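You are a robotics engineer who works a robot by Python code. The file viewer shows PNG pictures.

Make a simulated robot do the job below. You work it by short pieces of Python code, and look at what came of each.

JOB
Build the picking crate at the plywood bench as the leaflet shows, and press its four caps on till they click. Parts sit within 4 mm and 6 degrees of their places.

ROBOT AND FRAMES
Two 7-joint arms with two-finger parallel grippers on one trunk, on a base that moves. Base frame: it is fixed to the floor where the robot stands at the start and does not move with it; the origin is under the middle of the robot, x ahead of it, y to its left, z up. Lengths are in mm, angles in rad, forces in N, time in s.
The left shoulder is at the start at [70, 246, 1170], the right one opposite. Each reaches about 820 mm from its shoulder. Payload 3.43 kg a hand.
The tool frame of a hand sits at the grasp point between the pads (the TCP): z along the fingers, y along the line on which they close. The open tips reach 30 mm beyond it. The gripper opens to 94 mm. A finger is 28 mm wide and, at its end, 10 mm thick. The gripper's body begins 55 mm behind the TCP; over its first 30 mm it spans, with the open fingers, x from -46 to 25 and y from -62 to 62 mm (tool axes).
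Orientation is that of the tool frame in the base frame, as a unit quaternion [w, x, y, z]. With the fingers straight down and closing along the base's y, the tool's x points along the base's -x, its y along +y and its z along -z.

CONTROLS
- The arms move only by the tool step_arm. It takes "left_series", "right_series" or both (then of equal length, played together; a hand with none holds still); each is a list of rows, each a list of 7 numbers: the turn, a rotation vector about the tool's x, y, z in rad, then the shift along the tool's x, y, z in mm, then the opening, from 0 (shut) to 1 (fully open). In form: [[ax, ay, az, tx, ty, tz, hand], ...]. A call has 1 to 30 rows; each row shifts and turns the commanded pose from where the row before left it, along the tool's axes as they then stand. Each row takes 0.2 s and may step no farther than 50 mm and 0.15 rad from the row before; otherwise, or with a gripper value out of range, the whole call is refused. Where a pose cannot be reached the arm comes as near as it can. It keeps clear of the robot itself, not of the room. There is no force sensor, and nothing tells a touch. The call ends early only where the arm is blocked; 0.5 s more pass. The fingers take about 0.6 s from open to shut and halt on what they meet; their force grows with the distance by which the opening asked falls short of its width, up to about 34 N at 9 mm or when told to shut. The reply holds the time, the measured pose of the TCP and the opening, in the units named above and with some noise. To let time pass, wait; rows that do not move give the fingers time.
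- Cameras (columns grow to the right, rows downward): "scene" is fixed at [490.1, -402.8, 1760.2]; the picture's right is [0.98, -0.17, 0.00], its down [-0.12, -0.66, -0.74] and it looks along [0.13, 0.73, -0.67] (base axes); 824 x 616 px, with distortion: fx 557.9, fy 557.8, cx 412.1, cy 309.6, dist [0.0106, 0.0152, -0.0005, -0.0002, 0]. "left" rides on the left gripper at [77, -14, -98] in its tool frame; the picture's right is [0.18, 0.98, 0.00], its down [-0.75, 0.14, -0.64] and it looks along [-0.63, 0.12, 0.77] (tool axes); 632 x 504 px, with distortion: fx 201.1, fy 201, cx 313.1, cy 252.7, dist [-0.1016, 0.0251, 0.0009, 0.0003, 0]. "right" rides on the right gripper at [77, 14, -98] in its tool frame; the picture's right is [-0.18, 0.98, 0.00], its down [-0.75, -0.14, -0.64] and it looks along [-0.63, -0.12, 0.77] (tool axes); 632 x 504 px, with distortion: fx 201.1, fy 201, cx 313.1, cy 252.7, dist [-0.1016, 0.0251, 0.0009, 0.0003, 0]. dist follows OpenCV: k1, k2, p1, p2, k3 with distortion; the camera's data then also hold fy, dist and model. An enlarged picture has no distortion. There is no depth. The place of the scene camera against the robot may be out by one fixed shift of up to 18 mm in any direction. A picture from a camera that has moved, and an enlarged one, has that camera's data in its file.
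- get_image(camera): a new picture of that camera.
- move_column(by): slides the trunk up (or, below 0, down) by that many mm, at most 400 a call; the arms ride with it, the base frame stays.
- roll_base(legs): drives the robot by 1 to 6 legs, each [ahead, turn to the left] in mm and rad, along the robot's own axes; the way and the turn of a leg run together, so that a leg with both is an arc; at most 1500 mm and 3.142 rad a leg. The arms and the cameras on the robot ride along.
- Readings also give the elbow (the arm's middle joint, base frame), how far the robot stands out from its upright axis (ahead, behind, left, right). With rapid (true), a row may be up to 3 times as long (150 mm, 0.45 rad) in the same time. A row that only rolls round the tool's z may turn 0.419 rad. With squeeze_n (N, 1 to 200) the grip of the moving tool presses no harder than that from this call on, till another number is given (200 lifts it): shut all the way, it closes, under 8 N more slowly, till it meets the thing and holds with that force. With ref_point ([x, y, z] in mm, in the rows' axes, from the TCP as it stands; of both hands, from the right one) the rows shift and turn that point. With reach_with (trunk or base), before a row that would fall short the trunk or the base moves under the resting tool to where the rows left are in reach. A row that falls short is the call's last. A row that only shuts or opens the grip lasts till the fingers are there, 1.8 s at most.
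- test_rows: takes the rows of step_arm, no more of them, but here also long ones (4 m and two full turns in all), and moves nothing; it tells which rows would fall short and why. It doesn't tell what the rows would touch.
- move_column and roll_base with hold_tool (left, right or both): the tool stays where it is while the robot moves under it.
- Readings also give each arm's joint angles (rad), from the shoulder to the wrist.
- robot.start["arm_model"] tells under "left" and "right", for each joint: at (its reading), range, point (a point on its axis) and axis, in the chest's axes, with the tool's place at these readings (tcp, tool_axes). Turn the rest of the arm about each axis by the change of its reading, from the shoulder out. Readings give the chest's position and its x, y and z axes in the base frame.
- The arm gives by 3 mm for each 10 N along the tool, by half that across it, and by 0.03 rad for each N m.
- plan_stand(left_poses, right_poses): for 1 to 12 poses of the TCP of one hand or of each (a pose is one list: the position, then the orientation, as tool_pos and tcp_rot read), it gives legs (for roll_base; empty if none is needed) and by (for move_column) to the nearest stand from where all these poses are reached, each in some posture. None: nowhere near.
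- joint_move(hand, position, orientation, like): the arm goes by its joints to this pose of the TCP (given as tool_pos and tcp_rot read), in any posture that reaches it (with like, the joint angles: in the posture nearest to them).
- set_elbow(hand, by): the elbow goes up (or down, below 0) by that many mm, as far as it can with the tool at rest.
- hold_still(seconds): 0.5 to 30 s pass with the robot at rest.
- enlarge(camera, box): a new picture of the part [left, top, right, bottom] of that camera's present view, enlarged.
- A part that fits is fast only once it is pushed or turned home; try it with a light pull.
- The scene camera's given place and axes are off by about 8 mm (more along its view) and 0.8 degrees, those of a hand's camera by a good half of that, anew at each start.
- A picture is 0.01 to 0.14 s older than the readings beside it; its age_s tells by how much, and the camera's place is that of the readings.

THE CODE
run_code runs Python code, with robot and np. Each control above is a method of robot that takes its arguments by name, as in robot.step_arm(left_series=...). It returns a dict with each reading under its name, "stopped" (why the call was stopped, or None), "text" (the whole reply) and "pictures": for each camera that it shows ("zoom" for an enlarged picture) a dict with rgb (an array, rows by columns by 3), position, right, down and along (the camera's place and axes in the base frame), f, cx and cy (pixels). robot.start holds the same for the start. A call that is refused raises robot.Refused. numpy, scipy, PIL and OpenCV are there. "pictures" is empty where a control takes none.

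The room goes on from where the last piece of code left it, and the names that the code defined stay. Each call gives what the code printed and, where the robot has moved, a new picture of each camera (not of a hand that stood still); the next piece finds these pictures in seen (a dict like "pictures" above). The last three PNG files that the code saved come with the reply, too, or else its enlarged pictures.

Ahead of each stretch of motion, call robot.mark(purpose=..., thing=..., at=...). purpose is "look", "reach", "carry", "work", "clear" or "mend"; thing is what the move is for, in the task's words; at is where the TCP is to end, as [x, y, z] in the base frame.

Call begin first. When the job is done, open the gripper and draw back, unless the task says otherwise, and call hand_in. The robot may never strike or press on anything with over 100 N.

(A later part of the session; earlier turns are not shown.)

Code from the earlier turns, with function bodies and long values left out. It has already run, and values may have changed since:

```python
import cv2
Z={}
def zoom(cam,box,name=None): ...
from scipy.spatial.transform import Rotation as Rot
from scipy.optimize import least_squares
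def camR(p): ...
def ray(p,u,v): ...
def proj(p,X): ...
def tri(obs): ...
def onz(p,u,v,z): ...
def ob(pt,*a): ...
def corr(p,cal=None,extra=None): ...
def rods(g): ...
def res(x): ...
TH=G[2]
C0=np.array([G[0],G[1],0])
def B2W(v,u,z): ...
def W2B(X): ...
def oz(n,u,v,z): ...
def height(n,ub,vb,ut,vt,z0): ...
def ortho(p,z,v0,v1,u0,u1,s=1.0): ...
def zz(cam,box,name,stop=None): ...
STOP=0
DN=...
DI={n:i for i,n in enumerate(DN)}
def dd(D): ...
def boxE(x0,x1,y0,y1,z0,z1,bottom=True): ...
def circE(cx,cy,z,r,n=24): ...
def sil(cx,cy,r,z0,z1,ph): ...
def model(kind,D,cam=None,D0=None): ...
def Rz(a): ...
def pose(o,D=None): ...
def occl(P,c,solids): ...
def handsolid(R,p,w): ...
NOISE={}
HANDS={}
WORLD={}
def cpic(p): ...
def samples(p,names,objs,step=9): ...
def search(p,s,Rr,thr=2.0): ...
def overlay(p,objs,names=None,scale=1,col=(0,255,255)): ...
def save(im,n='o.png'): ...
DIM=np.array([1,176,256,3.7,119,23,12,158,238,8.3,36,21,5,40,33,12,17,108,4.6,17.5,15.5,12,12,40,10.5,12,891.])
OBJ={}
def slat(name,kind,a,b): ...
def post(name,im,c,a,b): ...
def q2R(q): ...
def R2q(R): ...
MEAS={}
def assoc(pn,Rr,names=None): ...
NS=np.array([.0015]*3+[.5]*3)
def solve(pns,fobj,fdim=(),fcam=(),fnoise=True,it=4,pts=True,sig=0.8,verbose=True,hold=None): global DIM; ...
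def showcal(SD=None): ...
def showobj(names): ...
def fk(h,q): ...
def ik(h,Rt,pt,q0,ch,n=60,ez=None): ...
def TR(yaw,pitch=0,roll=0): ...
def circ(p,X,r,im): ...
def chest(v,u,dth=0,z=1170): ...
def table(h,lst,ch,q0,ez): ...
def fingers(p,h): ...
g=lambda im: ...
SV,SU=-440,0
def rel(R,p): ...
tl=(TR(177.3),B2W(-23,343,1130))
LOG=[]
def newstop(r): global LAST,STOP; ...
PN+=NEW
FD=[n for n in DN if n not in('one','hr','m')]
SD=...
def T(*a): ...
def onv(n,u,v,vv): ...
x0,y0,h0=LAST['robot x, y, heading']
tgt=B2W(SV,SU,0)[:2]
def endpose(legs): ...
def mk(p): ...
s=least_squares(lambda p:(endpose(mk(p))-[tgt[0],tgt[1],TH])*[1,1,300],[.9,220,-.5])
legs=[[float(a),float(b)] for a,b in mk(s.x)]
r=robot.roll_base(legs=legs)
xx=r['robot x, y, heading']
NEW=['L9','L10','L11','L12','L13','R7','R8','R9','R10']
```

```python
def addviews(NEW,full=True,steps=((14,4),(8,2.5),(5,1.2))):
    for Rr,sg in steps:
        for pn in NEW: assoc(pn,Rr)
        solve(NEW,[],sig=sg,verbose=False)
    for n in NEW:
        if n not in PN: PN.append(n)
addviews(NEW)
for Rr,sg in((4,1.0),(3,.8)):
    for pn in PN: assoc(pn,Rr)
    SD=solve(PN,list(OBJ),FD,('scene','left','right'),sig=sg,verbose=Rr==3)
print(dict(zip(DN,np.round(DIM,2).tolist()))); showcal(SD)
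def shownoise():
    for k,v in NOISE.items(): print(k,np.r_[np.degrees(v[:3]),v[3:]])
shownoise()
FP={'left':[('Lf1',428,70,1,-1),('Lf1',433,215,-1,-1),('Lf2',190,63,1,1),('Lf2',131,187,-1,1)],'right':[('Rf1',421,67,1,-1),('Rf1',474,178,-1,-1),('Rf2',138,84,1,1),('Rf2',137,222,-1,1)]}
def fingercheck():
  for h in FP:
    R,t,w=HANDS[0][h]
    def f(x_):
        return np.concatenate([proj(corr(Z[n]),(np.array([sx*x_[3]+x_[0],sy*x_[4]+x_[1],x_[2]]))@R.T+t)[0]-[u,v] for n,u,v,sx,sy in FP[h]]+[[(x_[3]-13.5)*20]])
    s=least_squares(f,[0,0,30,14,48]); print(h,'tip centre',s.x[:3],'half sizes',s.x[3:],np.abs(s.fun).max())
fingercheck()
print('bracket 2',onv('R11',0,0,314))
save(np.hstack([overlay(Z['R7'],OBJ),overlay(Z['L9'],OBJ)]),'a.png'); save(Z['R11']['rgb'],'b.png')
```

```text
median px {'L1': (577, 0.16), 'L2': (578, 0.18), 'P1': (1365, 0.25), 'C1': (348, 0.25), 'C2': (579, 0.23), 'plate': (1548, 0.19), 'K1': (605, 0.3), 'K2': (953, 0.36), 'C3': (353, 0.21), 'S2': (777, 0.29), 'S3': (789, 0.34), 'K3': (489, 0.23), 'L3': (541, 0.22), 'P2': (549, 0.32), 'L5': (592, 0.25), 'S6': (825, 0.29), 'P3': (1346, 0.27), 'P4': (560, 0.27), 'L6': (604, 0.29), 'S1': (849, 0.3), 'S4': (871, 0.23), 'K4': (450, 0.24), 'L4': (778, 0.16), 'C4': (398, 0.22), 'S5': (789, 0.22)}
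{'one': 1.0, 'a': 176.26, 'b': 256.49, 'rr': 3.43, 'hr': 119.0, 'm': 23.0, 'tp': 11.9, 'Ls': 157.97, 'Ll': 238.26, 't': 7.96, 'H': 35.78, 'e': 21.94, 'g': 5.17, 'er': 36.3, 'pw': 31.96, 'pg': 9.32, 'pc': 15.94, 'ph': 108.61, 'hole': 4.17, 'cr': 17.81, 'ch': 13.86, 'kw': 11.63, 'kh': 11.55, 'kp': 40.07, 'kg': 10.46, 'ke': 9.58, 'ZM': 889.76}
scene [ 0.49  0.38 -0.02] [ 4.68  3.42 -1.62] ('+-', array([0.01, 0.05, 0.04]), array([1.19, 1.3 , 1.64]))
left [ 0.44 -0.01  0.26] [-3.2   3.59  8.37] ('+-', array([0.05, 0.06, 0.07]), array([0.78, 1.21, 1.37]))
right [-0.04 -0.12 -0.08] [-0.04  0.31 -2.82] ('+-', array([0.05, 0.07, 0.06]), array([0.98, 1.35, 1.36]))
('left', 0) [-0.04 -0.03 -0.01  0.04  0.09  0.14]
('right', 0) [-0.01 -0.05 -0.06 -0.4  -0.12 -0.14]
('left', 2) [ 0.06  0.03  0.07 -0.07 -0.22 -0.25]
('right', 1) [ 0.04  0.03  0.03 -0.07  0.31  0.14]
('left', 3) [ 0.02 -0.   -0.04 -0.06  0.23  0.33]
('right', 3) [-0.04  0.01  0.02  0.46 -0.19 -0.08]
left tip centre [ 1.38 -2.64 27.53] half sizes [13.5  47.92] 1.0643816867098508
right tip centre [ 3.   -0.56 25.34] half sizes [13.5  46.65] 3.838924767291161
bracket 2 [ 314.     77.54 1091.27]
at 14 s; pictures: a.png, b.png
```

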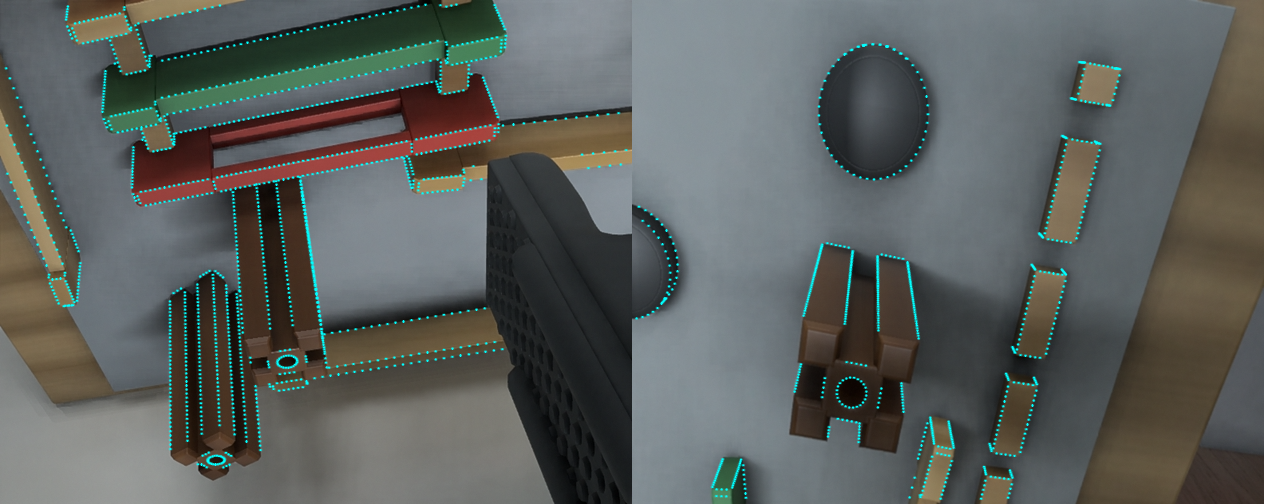

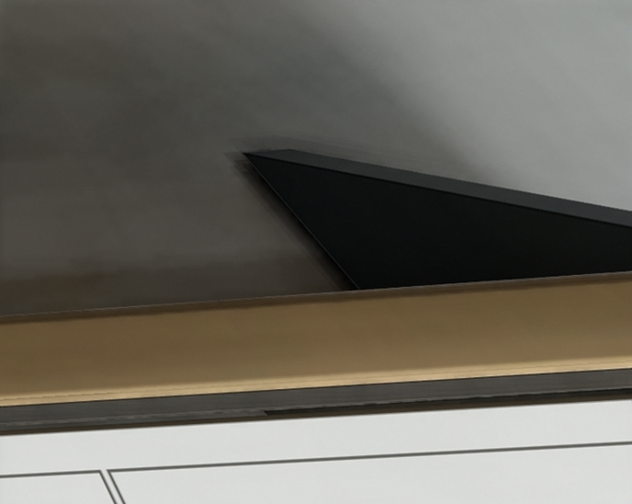

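```python
for k,v in dict(a=176,b=256,kp=40).items(): DIM[DI[k]]=v
FD=[n for n in FD if n not in('a','b','kp')]
SD=solve(PN,list(OBJ),FD,('scene','left','right'),verbose=False); showcal(SD); fingercheck(); print('ZM',DIM[-1])
print('bracket 2',onv('R11',245,153,314),onv('R11',291,150,314))
src4=r'''
from scipy.spatial.transform import Slerp
def dense(R0,p0,w0,wps):
    """wps: dicts R,p,w (opening mm),v (mm per row on the way to it),b (blend radius at it)"""
    Ps=[np.array(p0,float)]; Rs=[R0]; Ws=[w0]
    for w in wps: Ps.append(np.array(w.get('p',Ps[-1]),float)); Rs.append(w.get('R',Rs[-1])); Ws.append(w.get('w',Ws[-1]))
    n=len(wps); ang=[np.linalg.norm(Rot.from_matrix(Rs[i].T@Rs[i+1]).as_rotvec()) for i in range(n)]
    Ln=[max(np.linalg.norm(Ps[i+1]-Ps[i]),ang[i]*300,.5) for i in range(n)]
    S=np.r_[0,np.cumsum(Ln)]; sl=Slerp(S,Rot.from_matrix(np.array(Rs)))
    s=np.linspace(0,S[-1],int(S[-1]*2)+3); lin=lambda s:np.stack([np.interp(s,S,np.array(Ps)[:,k]) for k in range(3)],-1)
    P=lin(s); Rm=sl(s).as_matrix()
    for i in range(1,n):
        b=min(wps[i-1].get('b',0),Ln[i-1]*(.95 if i==1 else .5),Ln[i]*(.95 if i==n-1 else .5))
        if b>0:
            m=np.abs(s-S[i])<b
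            if not m.any(): continue
            t=((s[m]-S[i]+b)/(2*b))[:,None]; P[m]=(1-t)**2*lin(S[i]-b)+2*t*(1-t)*Ps[i]+t*t*lin(S[i]+b)
            ra=Rot.from_matrix(Rs[i].T@sl(S[i]-b).as_matrix()).as_rotvec(); rb=Rot.from_matrix(Rs[i].T@sl(S[i]+b).as_matrix()).as_rotvec()
            Rm[m]=Rs[i]@Rot.from_rotvec((1-t)**2*ra+t*t*rb).as_matrix()
    V=np.array([wps[min(n-1,np.searchsorted(S,a,'right')-1)].get('v',42) for a in s],float)
    return s,P,Rm,np.interp(s,S,Ws),V
def plan(R0,p0,w0,wps,acc=16.):
    s,P,Rm,Wd,V=dense(R0,p0,w0,wps); ds=s[1]-s[0]; V[0]=V[-1]=min(2,V[0],V[-1])
    for i in range(1,len(s)): V[i]=min(V[i],np.sqrt(V[i-1]**2+2*acc*ds))
    for i in range(len(s)-2,-1,-1): V[i]=min(V[i],np.sqrt(V[i+1]**2+2*acc*ds))
    t=np.r_[0,np.cumsum(ds*2/(V[1:]+V[:-1]))]; N=max(1,int(np.ceil(t[-1]))); ii=np.interp(np.arange(1,N+1)*t[-1]/N,t,np.arange(len(s)))
    sl=Slerp(np.arange(len(s)),Rot.from_matrix(Rm)); Rr=sl(np.minimum(ii,len(s)-1)).as_matrix()
    return [(Rr[j],np.array([np.interp(i,np.arange(len(s)),P[:,k]) for k in range(3)]),float(np.interp(i,np.arange(len(s)),Wd))) for j,i in enumerate(ii)]
def torows(R,p,poses):
    rows=[]
    for R2,p2,w in poses:
        rows.append([float(a) for a in np.r_[Rot.from_matrix(R.T@R2).as_rotvec(),R.T@(p2-p),np.clip(w/94,0,1)]]); R,p=R2,p2
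    return rows
def surf(b,st=5):
    g=[np.linspace(b[2*i],b[2*i+1],max(2,int((b[2*i+1]-b[2*i])/st)+2)) for i in range(3)]; X=np.stack(np.meshgrid(*g,indexing='ij'),-1); m=np.zeros(X.shape[:3],bool)
    m[[0,-1]]=True; m[:,[0,-1]]=True; m[:,:,[0,-1]]=True; return X[m]
BODY=np.r_[surf((-46,25,-62,62,-85,-55)),surf((-48,40,-62,62,-135,-85),9)]
def handpts(h,w):
    w=w/2; s=-1 if h=='left' else 1
    f=np.r_[surf((-14,14,w,w+11,10,30),4),surf((-14,14,w,w+19,-35,10),5),surf((-15,15,w,min(w+24,62),-55,-35),6)]
    return dict(finger=(np.r_[f,f*[1,-1,1]],0),body=(BODY,0),cam=(np.array([[85,15.5*s,-108.]]),22),arm_cam=(np.linspace([40,8*s,-128],[80,15*s,-112],6),9),wrist=(np.array([[0,0,-190.]]),55))
def envs(names):
    Rb=Rz(TH); E={'mat':(Rb,C0,[(-137,310,-500,492,800,DIM[-1])]),'wall':(Rb,C0,[(312,400,-1500,1500,0,2500)]),
       'shelf':(Rb,C0,[(181,314,-314,167,1185,1201)]+[(181+16*i,314,-278,135,1200+45*i,1245+45*i) for i in range(8)]+[(195+24*i,314,u-8,u+8,1176-9*i,1186) for i in range(5) for u in(-263,115)])}
    for n in names:
        o=OBJ[n]; _,Bx,Cy=model(o['kind'],DIM); E[n]=pose(o)+(Bx+[(c[0]-c[2],c[0]+c[2],c[1]-c[2],c[1]+c[2],c[3],c[4]+(4 if o['kind']=='plate' else 0)) for c in Cy],)
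    return E
def sdist(P,e):
    R,t,Bx=e; Pl=(P-t)@R; Bx=np.array(Bx,float); q=np.abs(Pl[:,None]-(Bx[:,0::2]+Bx[:,1::2])/2)-(Bx[:,1::2]-Bx[:,0::2])/2
    return (np.linalg.norm(np.maximum(q,0),axis=-1)+np.minimum(q.max(-1),0)).min()
def chestnow(): return (np.array(LAST['chest axes']).T,np.array(LAST['chest position']))
def check(h,poses,held=None,ignore=(),lim=25,start=None):
    E=envs([n for n in WORLD[STOP] if n not in ignore and not n.startswith('h')]); best={}
    oh='left' if h=='right' else 'right'; Ro,po,wo=HANDS[STOP][oh]; E['other']=(Ro,po,[(-50,108,-64,64,-245,30)])
    q=np.array(LAST[h+'_joint angles']); ch=chestnow(); worst=0; qs=[]
    R0,p0,w0=start or CMD[h]; seq=[]
    for R,p,w in poses:
        k=int(max(np.linalg.norm(p-p0)/10,np.linalg.norm(Rot.from_matrix(R0.T@R).as_rotvec())/.05))+1; sl=Slerp([0,1],Rot.from_matrix([R0,R]))
        seq+=[(sl((j+1)/k).as_matrix(),p0+(p-p0)*(j+1)/k,w,j==k-1) for j in range(k)]; R0,p0=R,p
    row=0
    for R,p,w,last in seq:
        parts={k:(v@R.T+p,r) for k,(v,r) in handpts(h,w).items()}
        if held is not None:
            kind,Rh,ph=held; _,Bx,Cy=model(kind,DIM); Bx=Bx+[(-c[2],c[2],-c[2],c[2],c[3],c[4]) for c in Cy]
            parts['held']=((np.concatenate([surf(b,6) for b in Bx])@Rh.T+ph)@R.T+p,0)
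        if last:
            q,e,P=ik(h,R,p,q,ch,n=15); worst=max(worst,e); qs.append(q); parts['forearm']=(np.linspace(P[3],P[5],10),48)
        for k,(P,r) in parts.items():
            c=P.mean(0)[None]; rad=np.linalg.norm(P-c,axis=1).max()
            for n,e in E.items():
                if sdist(c,e)-rad-r>lim: continue
                d=sdist(P,e)-r
                if d<best.get((k,n),(lim,))[0]: best[(k,n)]=(round(float(d),1),row)
        row+=last
    print(h,len(poses),'rows; ik err %.1f'%worst,'q end',qs[-1],'| near:',sorted([(v[0],k[0],k[1],v[1]) for k,v in best.items()])[:12])
def go(h,poses,show=True,**kw):
    out=None
    n=len(poses); k=int(np.ceil(n/30))
    for part in np.array_split(np.arange(n),k):
        ps=[poses[i] for i in part]; rows=torows(*CMD[h][:2],ps)
        r=robot.step_arm(**{h+'_series':rows},**kw); CMD[h]=ps[-1]; newstop(r)
        R,p,w=HANDS[STOP][h]
        if show: print(h,'t',r['t'],'at',W2B(p),'off cmd',Rz(-TH)@(p-CMD[h][1]),np.degrees(Rz(-TH)@Rot.from_matrix(R@CMD[h][0].T).as_rotvec()),'w',w,'elbow',W2B(r[h+'_elbow']),'q',np.array(r[h+'_joint angles']),'chest z',r['chest position'][2],'STOPPED '+r['text'] if r['stopped'] else '')
        if r['stopped']: raise RuntimeError('stopped: '+str(r['stopped']))
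    return r
def test(h,poses):
    t=robot.test_rows(**{h+'_series':torows(*CMD[h][:2],poses[:30])}); print('test:',t['text'][:400])
'''
open('lib4.py','w').write(src4); exec(src4)
CMD={h:HANDS[STOP][h] for h in('left','right')}
def yawof(n): return np.degrees(OBJ[n]['q'][2]-TH)
def pos(n,dz=0): return pose(OBJ[n])[1]+[0,0,dz]
ps=plan(*CMD['left'],[dict(R=TR(yawof('P1')+180),p=pos('P1',108.5+45),w=60)])
check('left',ps); test('left',ps); showobj(['P1','P2','P3','P4','plate'])
```

```text
scene [ 0.49  0.39 -0.02] [ 3.63  3.02 -0.3 ] ('+-', array([0.01, 0.05, 0.04]), array([1.13, 1.26, 1.35]))
left [ 0.45 -0.02  0.27] [-3.15  3.41  7.9 ] ('+-', array([0.05, 0.06, 0.07]), array([0.78, 1.2 , 1.36]))
right [-0.04 -0.13 -0.08] [ 0.79  0.12 -3.52] ('+-', array([0.05, 0.07, 0.06]), array([0.79, 1.34, 1.34]))
left tip centre [ 1.82 -2.69 27.29] half sizes [13.5  47.92] 1.0958114123437213
right tip centre [ 3.44  0.35 24.93] half sizes [13.5  46.66] 3.8586909722338305
ZM 890.617729313607
bracket 2 [ 314.    107.96 1142.14] [ 314.    119.25 1142.38]
left 5 rows; ik err 0.0 q end [ 2.48  1.32  0.77  2.08 -0.74 -1.89  1.23] | near: [(22.5, 'finger', 'P1', 4)]
test: every row is in reach
P1 [-20.35 337.04 890.62] [ 0.    0.   -2.79]
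P2 [212.19 418.12 890.62] [  0.     0.   -16.65]
P3 [ 149.02 -327.11  890.62] [ 0.   0.  -1.7]
P4 [ 219.38 -373.3   890.62] [  0.     0.   -62.26]
plate [  2.61  -4.16 890.62] [ 0.    0.   -0.28]
at 14 s; pictures: scene
```

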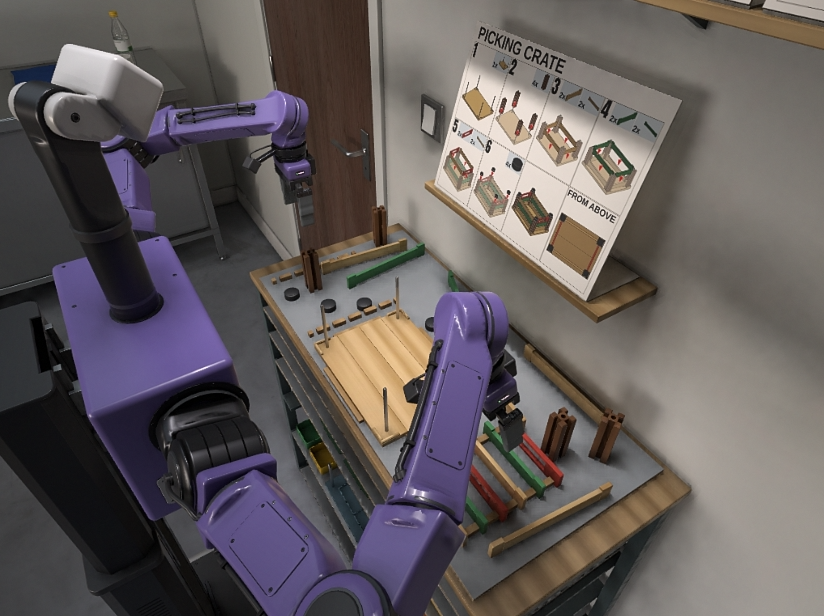

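```python
def camtool():
    seen_=set()
    for n,p in Z.items():
        k=(p['cam'],p['stop'])
        if p['cam']=='scene' or k in seen_: continue
        seen_.add(k); R,t,w=HANDS[p['stop']][p['cam']]
        nom=np.array([77,-14 if k[0]=='left' else 14,-98]); d=p['position']-t-R@nom
        print(k,'tool',R.T@d,'base',d,np.round(R.T@p['along'],4).tolist())
camtool()
```

```text
('left', 0) tool [ 1.3 -1.1 -0.6] base [-1.3 -1.1  0.6] [-0.6307, 0.1176, 0.767]
('right', 0) tool [0.53 1.94 0.9 ] base [-0.53  1.95 -0.9 ] [-0.6308, -0.1154, 0.7673]
('right', 1) tool [0.36 0.97 1.19] base [-0.01  0.97 -1.24] [-0.6317, -0.1173, 0.7663]
('left', 2) tool [-0.03  0.75 -1.45] base [0.07 0.75 1.45] [-0.6301, 0.1149, 0.7679]
('left', 3) tool [ 1.98  2.28 -0.25] base [-2.62  1.51  0.25] [-0.6317, 0.1158, 0.7665]
('right', 3) tool [0.15 1.46 0.4 ] base [-0.55  1.35 -0.42] [-0.6307, -0.1163, 0.7672]
at 14 s; pictures: none, as the robot has not moved
```

```python
src5=r'''
NOM={'left':np.array([77,-14,-98.]),'right':np.array([77,14,-98.])}
MT={}
for h in NOM:
    Rs=[]; sn=set()
    for n,p in Z.items():
        if p['cam']==h and p['stop'] not in sn: sn.add(p['stop']); Rs.append(HANDS[p['stop']][h][0].T@camR(p))
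    MT[h]=Rot.from_matrix(Rs).mean().as_matrix()
FO={h:np.zeros(3) for h in NOM}
def toolof(p):
    q=corr(p,cal=np.zeros(6),extra=NOISE.get((p['cam'],p['stop']))); R=camR(q)@MT[p['cam']].T
    return R,q['position']+R@(FO[p['cam']]-NOM[p['cam']])
def full(cam):
    p=robot.get_image(camera=cam)['pictures'][cam]; p.update(cam=cam,stop=STOP); return p
def true(h): return toolof(full(h))
def aim(h,R,p):
    Rt,pt=true(h); return dict(R=CMD[h][0]@Rt.T@R,p=p+CMD[h][1]-pt)
def grip(h,w,**kw):
    r=go(h,[(CMD[h][0],CMD[h][1],w)],**kw); return r[h+'_gripper_width']
def fingercheck():
  for h in FP:
    R,t=toolof(Z[FP[h][0][0]]); t=t-R@FO[h]
    def f(x_):
        return np.concatenate([proj(cpic(Z[n]),(np.array([sx*13.5+x_[0],sy*47.5+x_[1],x_[2]]))@R.T+t)[0]-[u,v] for n,u,v,sx,sy in FP[h]])
    s=least_squares(f,[0,0,30]); print(h,'tip centre',s.x,np.abs(s.fun).max().round(1)); FO[h]=s.x-[0,0,30]
'''
open('lib5.py','w').write(src5); exec(src5)
fingercheck()
PH=108.5
a=aim('left',TR(yawof('P1')+180),pos('P1',PH-12))
ps=plan(*CMD['left'],[dict(R=a['R'],p=a['p']+[0,0,55],w=58,b=20),dict(p=a['p'],v=25)])
check('left',ps)
robot.mark(purpose='reach',thing='post',at=a['p'].tolist())
go('left',ps); Rt,pt=true('left'); print('true',W2B(pt),'want',W2B(pos('P1',PH-12)))
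zz('left',[250,150,390,300],'L14'); zz('left',[30,20,250,230],'L15'); zz('left',[250,40,470,170],'L16')
save(np.hstack([overlay(Z['L14'],OBJ),overlay(Z['L15'],OBJ)]),'a.png')
```

```text
left tip centre [ 1.04 -1.96 26.92] 1.6
right tip centre [ 1.61 -2.02 26.09] 5.1
left 7 rows; ik err 0.0 q end [ 2.35  1.32  0.74  2.09 -0.93 -1.71  1.16] | near: [(12.9, 'finger', 'P1', 4)]
left t 15.9 at [-17.63 337.51 983.8 ] off cmd [0.09 0.71 0.01] [-0.02  0.07  0.1 ] w 57.9 elbow [-294.48  520.7  1227.1 ] q [ 2.39  1.31  0.69  2.09 -0.93 -1.69  1.15] chest z 1171.3 
true [-18.84 337.08 986.28] want [-20.35 337.04 987.12]
at 16 s; pictures: scene, left, a.png
```

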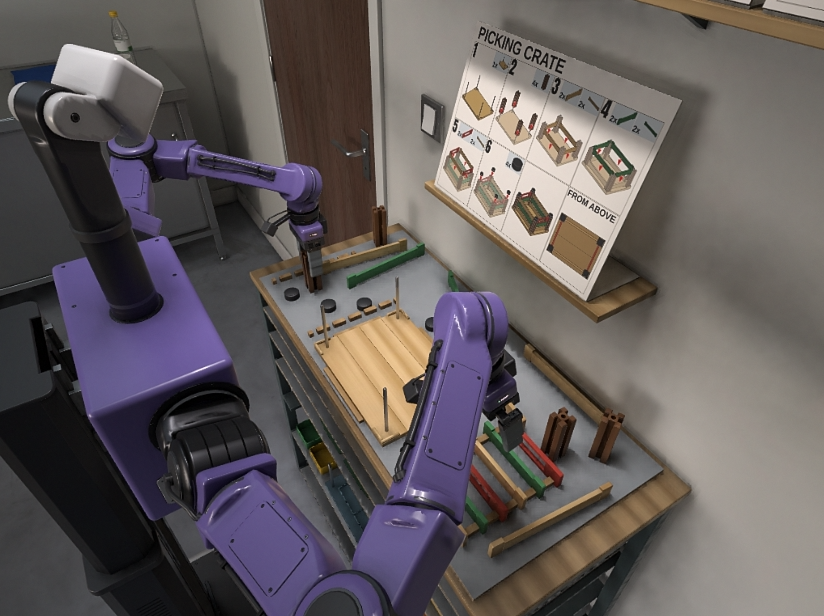

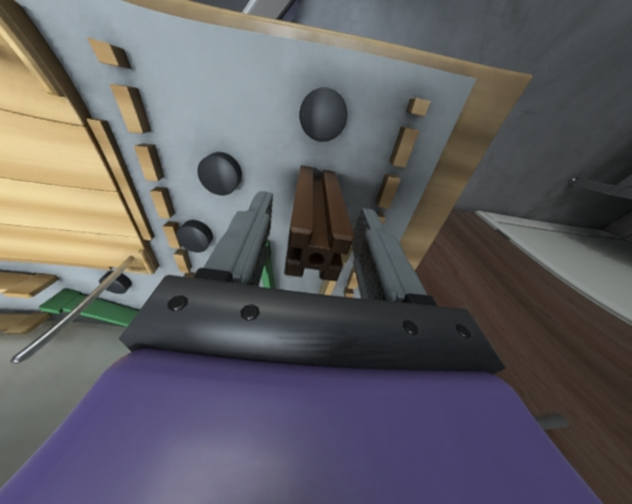

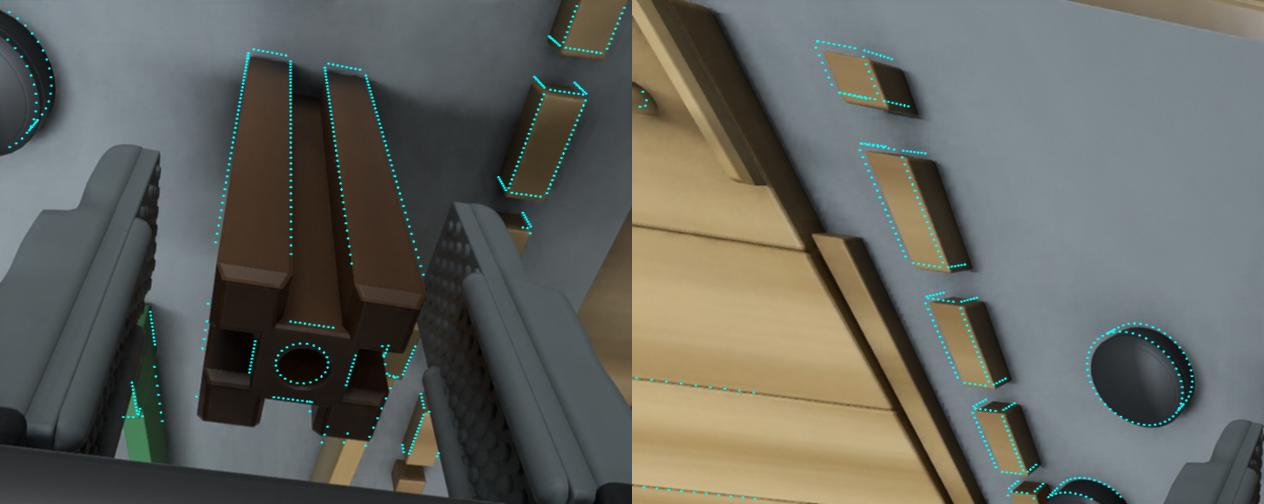

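```python
addviews(['L14','L15','L16'])
def refine(objs=None,dims=True,cams=('scene','left','right')):
    objs=[n for n in OBJ if not n.startswith('h')] if objs is None else objs
    for pn in PN:
        if Z[pn]['stop']>=STOP-1 or pn not in MEAS: assoc(pn,3)
    SD=solve(PN,objs,FD if dims else (),cams,verbose=False); showcal(SD); fingercheck(); print('ZM',DIM[-1]); return SD
refine(); shownoise(); print(dict(zip(DN,np.round(DIM,2).tolist())))
Rt,pt=true('left'); print('post in tool',Rt.T@(pos('P1',PH)-pt), np.degrees(Rot.from_matrix(Rt.T@TR(yawof('P1')+180)).as_rotvec()))
save(np.hstack([overlay(Z['L14'],OBJ),overlay(Z['L15'],OBJ)]),'a.png')
```

```text
scene [0.49 0.41 0.01] [2.49 2.84 0.1 ] ('+-', array([0.01, 0.05, 0.04]), array([1.09, 1.26, 1.35]))
left [ 0.45 -0.05  0.28] [-2.41  2.99  7.41] ('+-', array([0.04, 0.06, 0.06]), array([0.75, 1.18, 1.35]))
right [-0.04 -0.16 -0.06] [ 1.36 -0.52 -4.11] ('+-', array([0.05, 0.07, 0.06]), array([0.77, 1.34, 1.32]))
left tip centre [ 1.79 -1.44 26.83] 1.6
right tip centre [ 2.38 -1.37 26.04] 5.2
ZM 890.5203576705219
('left', 0) [-0.04 -0.02  0.01  0.09  0.12  0.6 ]
('right', 0) [-0.01 -0.05 -0.06 -0.6  -0.15  0.01]
('left', 2) [ 0.06  0.04  0.09  0.13 -0.19 -0.02]
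('right', 1) [ 0.05  0.03  0.03  0.13  0.21 -0.08]
('left', 3) [ 0.01  0.   -0.02 -0.18  0.48  0.79]
('right', 3) [-0.04  0.01  0.02  0.51 -0.08 -0.05]
('left', 4) [ 0.02 -0.03 -0.05 -0.11 -0.33 -1.16]
{'one': 1.0, 'a': 176.0, 'b': 256.0, 'rr': 3.43, 'hr': 119.0, 'm': 23.0, 'tp': 11.87, 'Ls': 157.69, 'Ll': 237.85, 't': 7.95, 'H': 35.71, 'e': 21.91, 'g': 5.16, 'er': 36.24, 'pw': 31.91, 'pg': 9.32, 'pc': 15.94, 'ph': 108.41, 'hole': 4.15, 'cr': 17.79, 'ch': 13.83, 'kw': 11.61, 'kh': 11.52, 'kp': 40.0, 'kg': 10.45, 'ke': 9.56, 'ZM': 890.52}
post in tool [ -0.06   0.44 -11.98] [ 0.07 -0.1   0.07]
at 16 s; pictures: a.png
```

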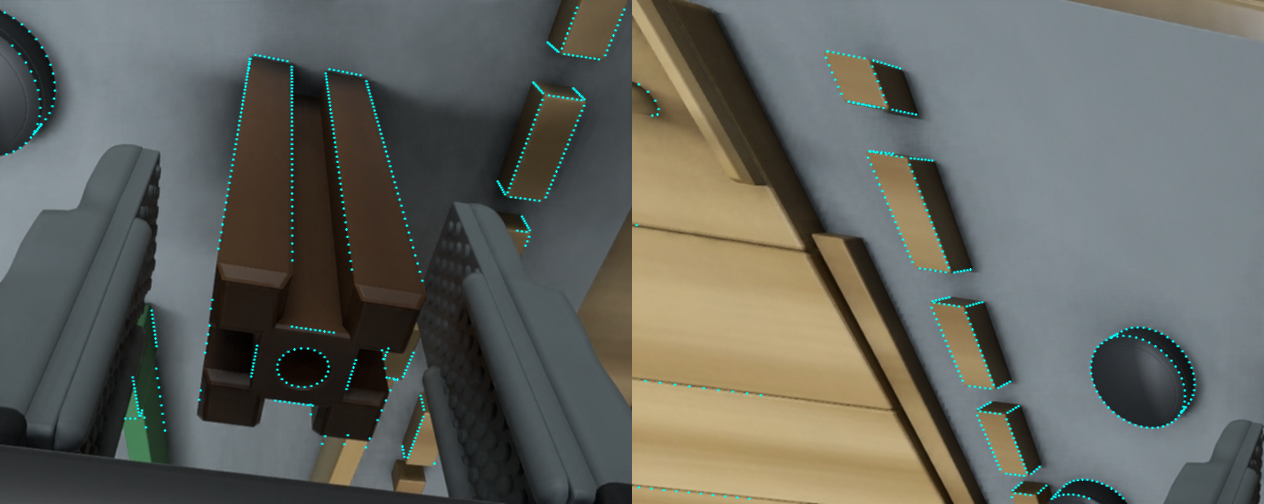

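```python
NS[3:]=0.9
def rebase():
    global TH,C0
    q=OBJ['plate']['q']; TH=q[2]; C0=np.array([q[0],q[1],0])
rebase()
ZP=DIM[-1]+DIM[DI['tp']]
print('rod tops',T('Sb',163,224,'L2',137,311),T('Sb',727,14,'L3',290,335),ZP)
ROD=dict(A=(-88,128),B=(88,128),C=(88,-128),D=(-88,-128))
HELD={}
def take(h,n):
    Rt,pt=true(h); R,t=pose(OBJ[n]); HELD[h]=[OBJ[n]['kind'],Rt.T@R,Rt.T@(t-pt)]
def toolfor(h,Ro,po):
    _,Rh,ph=HELD[h]; R=Ro@Rh.T; return R,po-R@ph
take('left','P1')
hov=aim('left',*toolfor('left',Rz(TH),B2W(*ROD['A'],ZP+119+8)))
robot.mark(purpose='reach',thing='post',at=CMD['left'][1].tolist())
w=grip('left',0)
WORLD[STOP].remove('P1')
assert 27<w<35,w
p0=CMD['left'][1]
ps=plan(*CMD['left'],[dict(p=p0+[0,0,110],b=70),dict(R=hov['R'],p=hov['p']+[0,0,22]+Rz(TH)@[10,50,0],b=40),dict(p=hov['p'],v=30)])
check('left',ps,HELD['left'])
```

```text
rod tops (array([ -88.07,  127.96, 1021.56]), [0.2, 0.2]) (array([  88.24,  128.03, 1021.08]), [0.2, 0.2]) 902.3862428320961
left t 16.9 at [-23.95 341.08 984.9 ] off cmd [-2.09  0.92  1.11] [-0.04 -0.05  0.1 ] w 35.7 elbow [-300.76  524.28 1222.3 ] q [ 2.39  1.31  0.69  2.09 -0.93 -1.7   1.15] chest z 1171.3 
Traceback (most recent call last):
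  File "code33", line 20, in <module>
    assert 27<w<35,w
           ^^^^^^^
AssertionError: 35.7
at 17 s; pictures: scene, left
```

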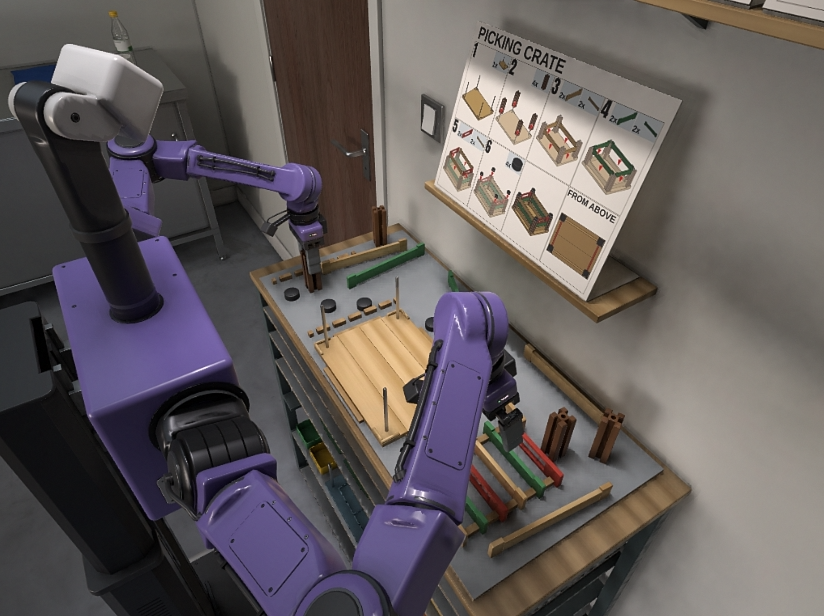

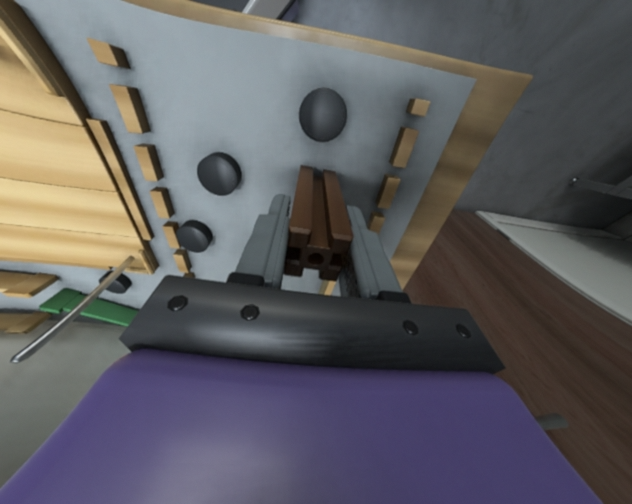

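```python
WORLD[STOP].append('P1')
p=zz('left',[255,185,385,300],'L17'); zz('left',[30,20,250,230],'L18'); zz('left',[250,40,470,170],'L19'); s_=zz('scene',[275,225,355,300],'Sx')
print(p['position']-Z['L14']['position'])
addviews(['L18','L19']); shownoise()
print('camera moved',Rz(-TH)@(cpic(p)['position']-cpic(Z['L14'])['position']))
save(np.hstack([g(p['rgb']),g(overlay(p,OBJ,['P1']))]),'a.png'); save(g(s_['rgb']),'b.png')
```

```text
[-2.1 -1.3 -0.1]
('left', 0) [-0.04 -0.02  0.01  0.09  0.12  0.6 ]
('right', 0) [-0.01 -0.05 -0.06 -0.6  -0.15  0.01]
('left', 2) [ 0.06  0.04  0.09  0.13 -0.19 -0.02]
('right', 1) [ 0.05  0.03  0.03  0.13  0.21 -0.08]
('left', 3) [ 0.01  0.   -0.02 -0.18  0.48  0.79]
('right', 3) [-0.04  0.01  0.02  0.51 -0.08 -0.05]
('left', 4) [ 0.02 -0.03 -0.05 -0.11 -0.33 -1.16]
('left', 5) [-0.03 -0.07 -0.02  0.31  0.97  0.25]
camera moved [-0.6   0.26 -0.34]
at 17 s; pictures: a.png, b.png
```

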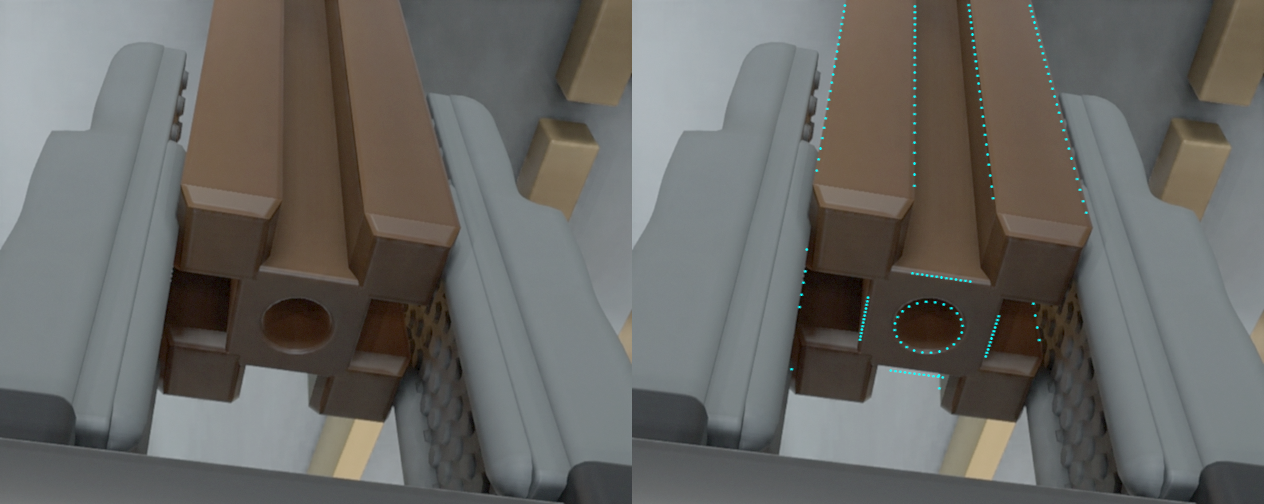

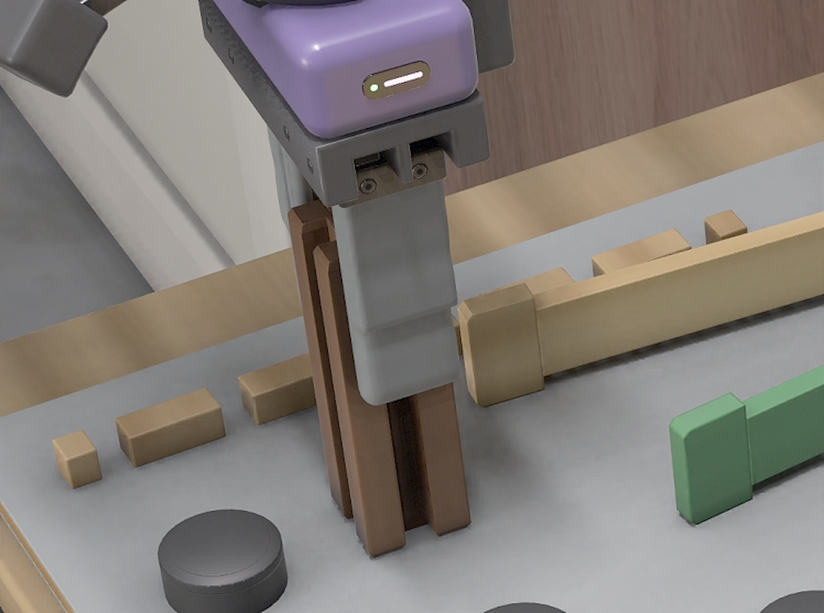

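```python
def ontool(n,u,v,axis,val):
    p=Z[n]; R,t=toolof(p); o,d=ray(cpic(p),u,v); o=R.T@(o-t); d=R.T@d; return o+d*(val-o[axis])/d[axis]
print('ridge ends',ontool('Lf2',226,150,1,46),ontool('Lf2',163,262,1,46),ontool('Lf1',383,150,1,-46),ontool('Lf1',400,285,1,-46))
addviews(['L18','L19'])
take('left','P1'); print(HELD['left'][2])
hov=aim('left',*toolfor('left',Rz(TH),B2W(*ROD['A'],ZP+119+8)))
p0=CMD['left'][1]
ps=plan(*CMD['left'],[dict(p=p0+[0,0,110],b=70),dict(R=hov['R'],p=hov['p']+[0,0,22]+Rz(TH)@[10,50,0],b=40),dict(p=hov['p'],v=30)])
check('left',ps,HELD['left'],ignore=['P1'])
robot.mark(purpose='carry',thing='post',at=(hov['p']-[0,0,127]).tolist())
go('left',ps); WORLD[STOP].remove('P1')
```

```text
ridge ends [12.2  46.    4.91] [-10.9   46.     5.53] [ 13.83 -46.     2.83] [-10.11 -46.     5.37]
[-0.43  0.06 96.35]
left 11 rows; ik err 0.0 q end [ 2.59  0.71  1.    2.17 -0.37 -1.62  1.63] | near: [(4.9, 'held', 'plate', 10), (6.6, 'held', 'mat', 0), (22.5, 'held', 'C1', 1)]
left t 19.7 at [ -85.72  127.78 1121.7 ] off cmd [-0.47  0.73 -0.96] [-0.02  0.06 -0.04] w 35.7 elbow [-238.42  421.7  1362.2 ] q [ 2.58  0.72  1.01  2.17 -0.38 -1.64  1.65] chest z 1171.1
at 20 s; pictures: scene, left
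```

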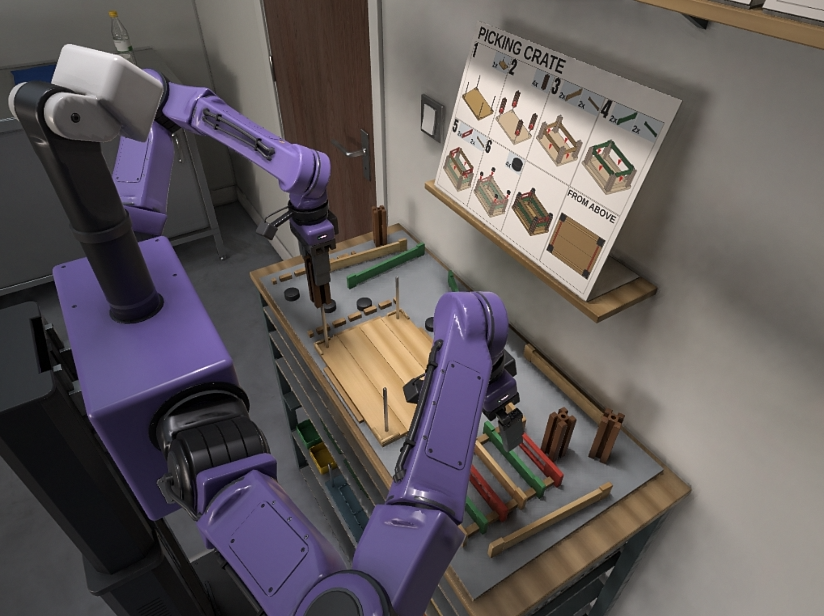

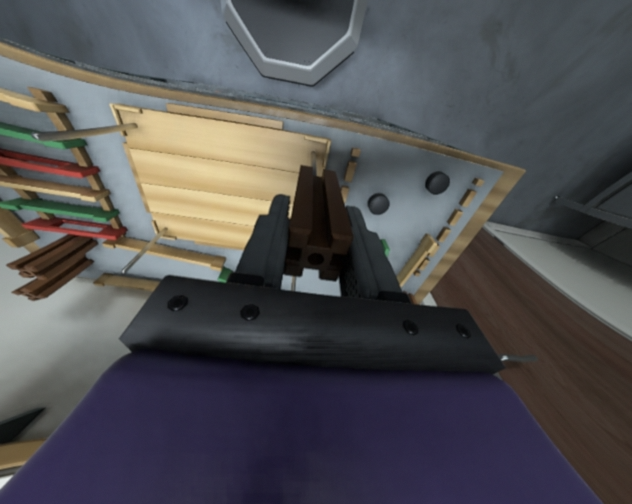

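```python
src6=r'''
def armsolids(stop):
    L=LOG[stop-1] if stop>0 else robot.start; out=[]
    Rc,pc=np.array(L['chest axes']).T,np.array(L['chest position'])
    for h in('left','right'):
        P=fk(h,L[h+'_joint angles'])[2]@Rc.T+pc
        for a,b,r in((P[1],P[3],62),(P[3],P[5],50)):
            x=(b-a)/np.linalg.norm(b-a); y=np.cross([0,0.01,1],x); y/=np.linalg.norm(y); out.append((np.array([x,y,np.cross(x,y)]).T,a,[(-r,np.linalg.norm(b-a)+r,-r,r,-r,r)],[]))
    return out
def samples(p,names,objs,step=9):
    q=cpic(p); c=q['position']; H,W=p['rgb'].shape[:2]
    solids=[pose(o)+model(o['kind'],DIM)[1:] for o in objs.values()]
    for h,(R,t,w) in HANDS.get(p['stop'],{}).items():
        if h==p['cam']: R,t=toolof(p)
        solids.append(handsolid(R,t,w))
        if h!=p['cam']: solids.append((R,t,[(40,108,-32,32,-135,-86)],[]))
    if p['cam']=='scene': solids+=armsolids(p['stop'])
    out={}
    for n in names:
        o=objs[n]; R,t=pose(o); cl=(c-t)@R
        E=model(o['kind'],DIM,cl)[0]
        cz=((E.reshape(-1,3)@R.T+t)-c)@q['along']
        if cz.max()<20: continue
        Lp=np.linalg.norm(E[:,1]-E[:,0],axis=1)*q['f']/np.maximum(cz.reshape(-1,2).mean(1),40)
        k=np.clip((Lp/step).astype(int),1,80); ei=np.repeat(np.arange(len(E)),k); tt=np.concatenate([(np.arange(j)+1)/(j+1) for j in k])
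        Pl=E[ei,0]*(1-tt[:,None])+E[ei,1]*tt[:,None]; Tl=E[ei,1]-E[ei,0]; Tl/=np.linalg.norm(Tl,axis=1)[:,None]
        P=Pl@R.T+t; uv=proj(q,P); cc=(P-c)@camR(q)
        ok=(cc[:,2]>20)&(np.hypot(cc[:,0],cc[:,1])<2.6*cc[:,2])&(uv[:,0]>4)&(uv[:,0]<W-5)&(uv[:,1]>4)&(uv[:,1]<H-5)
        if p['cam']!='scene' and ok.any():
            uf=proj(Z[p['cam'][0].upper()+'0']|dict(position=c,right=q['right'],down=q['down'],along=q['along']),P); ok&=(uf[:,0]>1)&(uf[:,0]<631)&(uf[:,1]>1)&(uf[:,1]<503)
        if not ok.any(): continue
        ok[ok]=~occl(P[ok],c,solids)
        if not ok.any(): continue
        tg=proj(q,P+0.2*Tl@R.T)-uv; tg/=np.linalg.norm(tg,axis=1)[:,None]+1e-12
        EA=np.stack([model(o['kind'],np.eye(len(DIM))[j],cl,DIM)[0] for j in range(len(DIM))],-1)
        A=EA[ei[ok],0]*(1-tt[ok,None,None])+EA[ei[ok],1]*tt[ok,None,None]
        out[n]=dict(A=A,uv=uv[ok],tg=tg[ok],ei=ei[ok])
    return out
def handsolid(R,p,w):
    w=w/2
    return (R,p,[(-14.5,14.5,w+.6,w+12,-5,31),(-14.5,14.5,-w-12,-w-.6,-5,31),(-15,15,w-1.5,w+20,-56,8),(-15,15,-w-20,-w+1.5,-56,8),(-47,24,-64,64,-135,-54),(-50,50,-55,55,-245,-135)],[])
def look(cam,P,mar=8,minw=70):
    f=full(cam); uv=proj(cpic(f),np.array(P)); H,W=f['rgb'].shape[:2]
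    lo=np.maximum(uv.min(0)-mar,0); hi=np.minimum(uv.max(0)+mar,[W,H])
    if (hi-lo).min()<4: return None
    c=(lo+hi)/2; hw=np.maximum((hi-lo)/2,[minw/2,minw*.38]); lo=np.maximum(c-hw,0); hi=np.minimum(c+hw,[W,H])
    n='%s_%d_%d'%(cam[0],STOP,len(Z)); zz(cam,[lo[0],lo[1],hi[0],hi[1]],n); return n
def tiles(cam,boxes):
    out=[]
    for b in boxes: n='%s_%d_%d'%(cam[0],STOP,len(Z)); zz(cam,b,n); out.append(n)
    return out
TILES=[[x,y,x+170,y+150] for x in(0,154,308,462) for y in(0,140)]
def corners(n):
    o=OBJ[n]; R,t=pose(o); return model(o['kind'],DIM)[0].reshape(-1,3)@R.T+t
def locate(h,skip=(),extra=()):
    ns=tiles(h,TILES)+list(extra); st_=[n for n in WORLD[STOP] if n not in skip and not n.startswith('h')]
    for Rr,sg in((12,4),(7,2),(4,1),(3,.8)):
        for n in ns: assoc(n,Rr,st_)
        SD=solve(ns,[],sig=sg,verbose=False)
    k=(h,STOP); r=resid(ns); print('cam',h,np.degrees(NOISE[k][:3]),NOISE[k][3:],'sd',SD[('n',k)][3:],'n,med',r); return ns
def resid(ns,names=None):
    r=[]
    for pn in ns:
        q=cpic(Z[pn])
        for n,m in MEAS[pn].items():
            if names is None or n in names: R,t=pose(OBJ[n]); r.append(((proj(q,(m['A']@DIM)@R.T+t)-m['m'])*m['n']).sum(1))
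    r=np.abs(np.concatenate(r)) if r else np.array([9.]); return len(r),round(float(np.median(r)),2),round(float((r<1.2).mean()),2)
def mkheld(h,sd):
    Rt,pt=true(h); kind,Rh,ph=HELD[h]; n='h%s%d'%(h[0],STOP); R=Rt@Rh; p=pt+Rt@ph
    OBJ[n]=dict(kind=kind,R=R,p=p,R0=R.copy(),p0=p.copy(),Rs=Rt,sd=sd)
    WORLD[STOP]=[k for k in WORLD[STOP] if not k.startswith('h'+h[0])]+[n]; return n
def fitheld(h,n,ns,steps=((14,4),(8,2.5),(5,1.2),(3,.8))):
    for Rr,sg in steps:
        old={k:MEAS.get(k,{}) for k in ns}
        for k in ns: assoc(k,Rr,[n]); MEAS[k]={**{a:b for a,b in old[k].items() if a!=n},**MEAS[k]}
        SD=solve(ns,[n],fnoise=False,sig=sg,verbose=False)
    Rt,pt=true(h); o=OBJ[n]; old=HELD[h]; HELD[h]=[o['kind'],Rt.T@o['R'],Rt.T@(o['p']-pt)]
    print('held',n,'in tool',HELD[h][2],'change',HELD[h][2]-old[2],np.degrees(Rot.from_matrix(HELD[h][1]@old[1].T).as_rotvec()),'fit',[resid([k],[n]) for k in ns if n in MEAS[k]],'sd',np.degrees(SD[('o',n)][:3]),SD[('o',n)][3:]); showobj([n])
def sheet(ns,name='a.png',h=420,gam=.7,names=None):
    ims=[]
    for n in ns:
        if n is None: continue
        p=Z[n]; im=overlay(dict(p,rgb=np.clip(255*(p['rgb']/255.)**gam,0,255).astype(np.uint8)),{k:OBJ[k] for k in WORLD[p['stop']]},names)
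        ims.append(cv2.resize(im,(int(im.shape[1]*h/im.shape[0]),h),interpolation=cv2.INTER_AREA))
    save(np.hstack(ims),name)
'''
open('lib6.py','w').write(src6); exec(src6)
SDP=[.01,.03,.01,2,1,2]
n=mkheld('left',SDP)
nh=look('left',corners(n)); nr=look('left',[B2W(*ROD['A'],ZP+z) for z in(0,60)],20)
locate('left',extra=[nr])
n=mkheld('left',SDP)
fitheld('left',n,[nh])
ns_=look('scene',np.r_[corners(n),[B2W(*ROD['A'],ZP+90)]],6)
sheet([nh,ns_],h=504)
fitheld('left',n,[nh,ns_])
```

```text
cam left [ 0.04 -0.03  0.06] [ 0.12  0.6  -0.06] sd [0.05 0.12 0.05] n,med (1999, 0.29, 0.96)
held hl6 in tool [-0.55  0.42 95.78] change [-0.13  0.36 -0.57] [-0.25 -0.52 -0.05] fit [(326, 0.23, 0.94)] sd [0.06 0.07 0.14] [0.08 0.09 0.16]
hl6 [ -87.89  129.24 1030.08] [ 0.33 -0.43 -0.05]
held hl6 in tool [-0.27  0.38 95.72] change [ 0.29 -0.04 -0.06] [0.   0.14 0.08] fit [(325, 0.2, 0.91), (278, 0.44, 0.86)] sd [0.05 0.05 0.11] [0.05 0.07 0.08]
hl6 [ -88.17  129.2  1030.14] [ 0.33 -0.29 -0.13]
at 20 s; pictures: a.png
```

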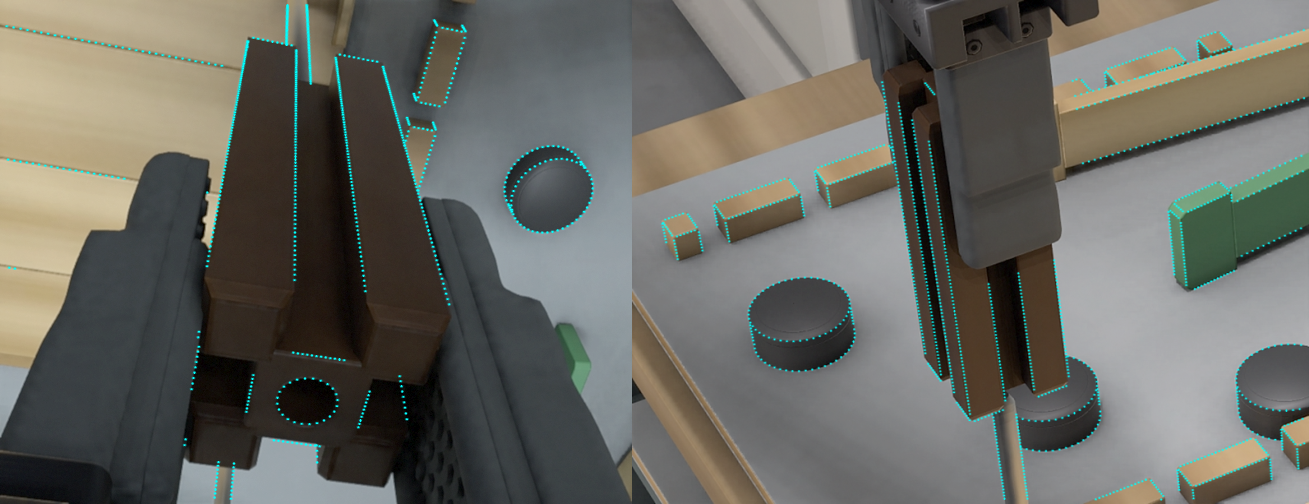

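```python
def tgtpose(h,Ro,po): return aim(h,*toolfor(h,Ro,po))
A0=tgtpose('left',Rz(TH),B2W(*ROD['A'],ZP))
up=lambda a,z:a['p']+[0,0,z]
ps=plan(*CMD['left'],[dict(R=A0['R'],p=up(A0,123),v=3),dict(p=up(A0,110),v=5),dict(p=up(A0,94),v=10)])
robot.mark(purpose='carry',thing='post',at=A0['p'].tolist())
go('left',ps)
def measure(h,sd,scene=True,skip=(),extraP=None,show=True):
    n=mkheld(h,sd); ex=[look(h,P,20) for P in (extraP or [])]
    locate(h,skip=skip,extra=[e for e in ex if e]); n=mkheld(h,sd)
    nh=look(h,corners(n)); ns=[nh]; fitheld(h,n,ns)
    if scene:
        s_=look('scene',corners(n),8)
        if s_:
            assoc(s_,4,[n])
            if n in MEAS[s_]: ns.append(s_); fitheld(h,n,ns,steps=((5,1.2),(3,.8)))
        if show: sheet([nh,s_],h=504)
    elif show: sheet([nh],h=504)
    return n
n=measure('left',SDP)
```

```text
left t 21.7 at [ -85.6   126.44 1088.4 ] off cmd [-1.01  0.05 -0.51] [ 0.11 -0.07 -0.06] w 35.7 elbow [-227.23  423.09 1351.3 ] q [ 2.51  0.72  0.99  2.21 -0.49 -1.55  1.65] chest z 1171.1 
cam left [ 0.05 -0.02 -0.02] [ 0.95 -0.75  0.12] sd [0.08 0.11 0.04] n,med (1691, 0.29, 0.95)
held hl7 in tool [-0.57  0.41 95.83] change [-0.3   0.03  0.11] [ 0.01 -0.14 -0.11] fit [(325, 0.21, 0.94)] sd [0.06 0.07 0.13] [0.08 0.09 0.16]
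hl7 [-87.93 127.48 996.77] [-0.07 -0.15 -0.04]
held hl7 in tool [-0.36  0.44 95.66] change [ 0.2   0.03 -0.17] [-0.04  0.07  0.02] fit [(324, 0.25, 0.94), (289, 0.61, 0.8)] sd [0.05 0.05 0.11] [0.05 0.07 0.09]
hl7 [-88.13 127.5  996.94] [-0.03 -0.08 -0.06]
at 22 s; pictures: scene, left, a.png
```

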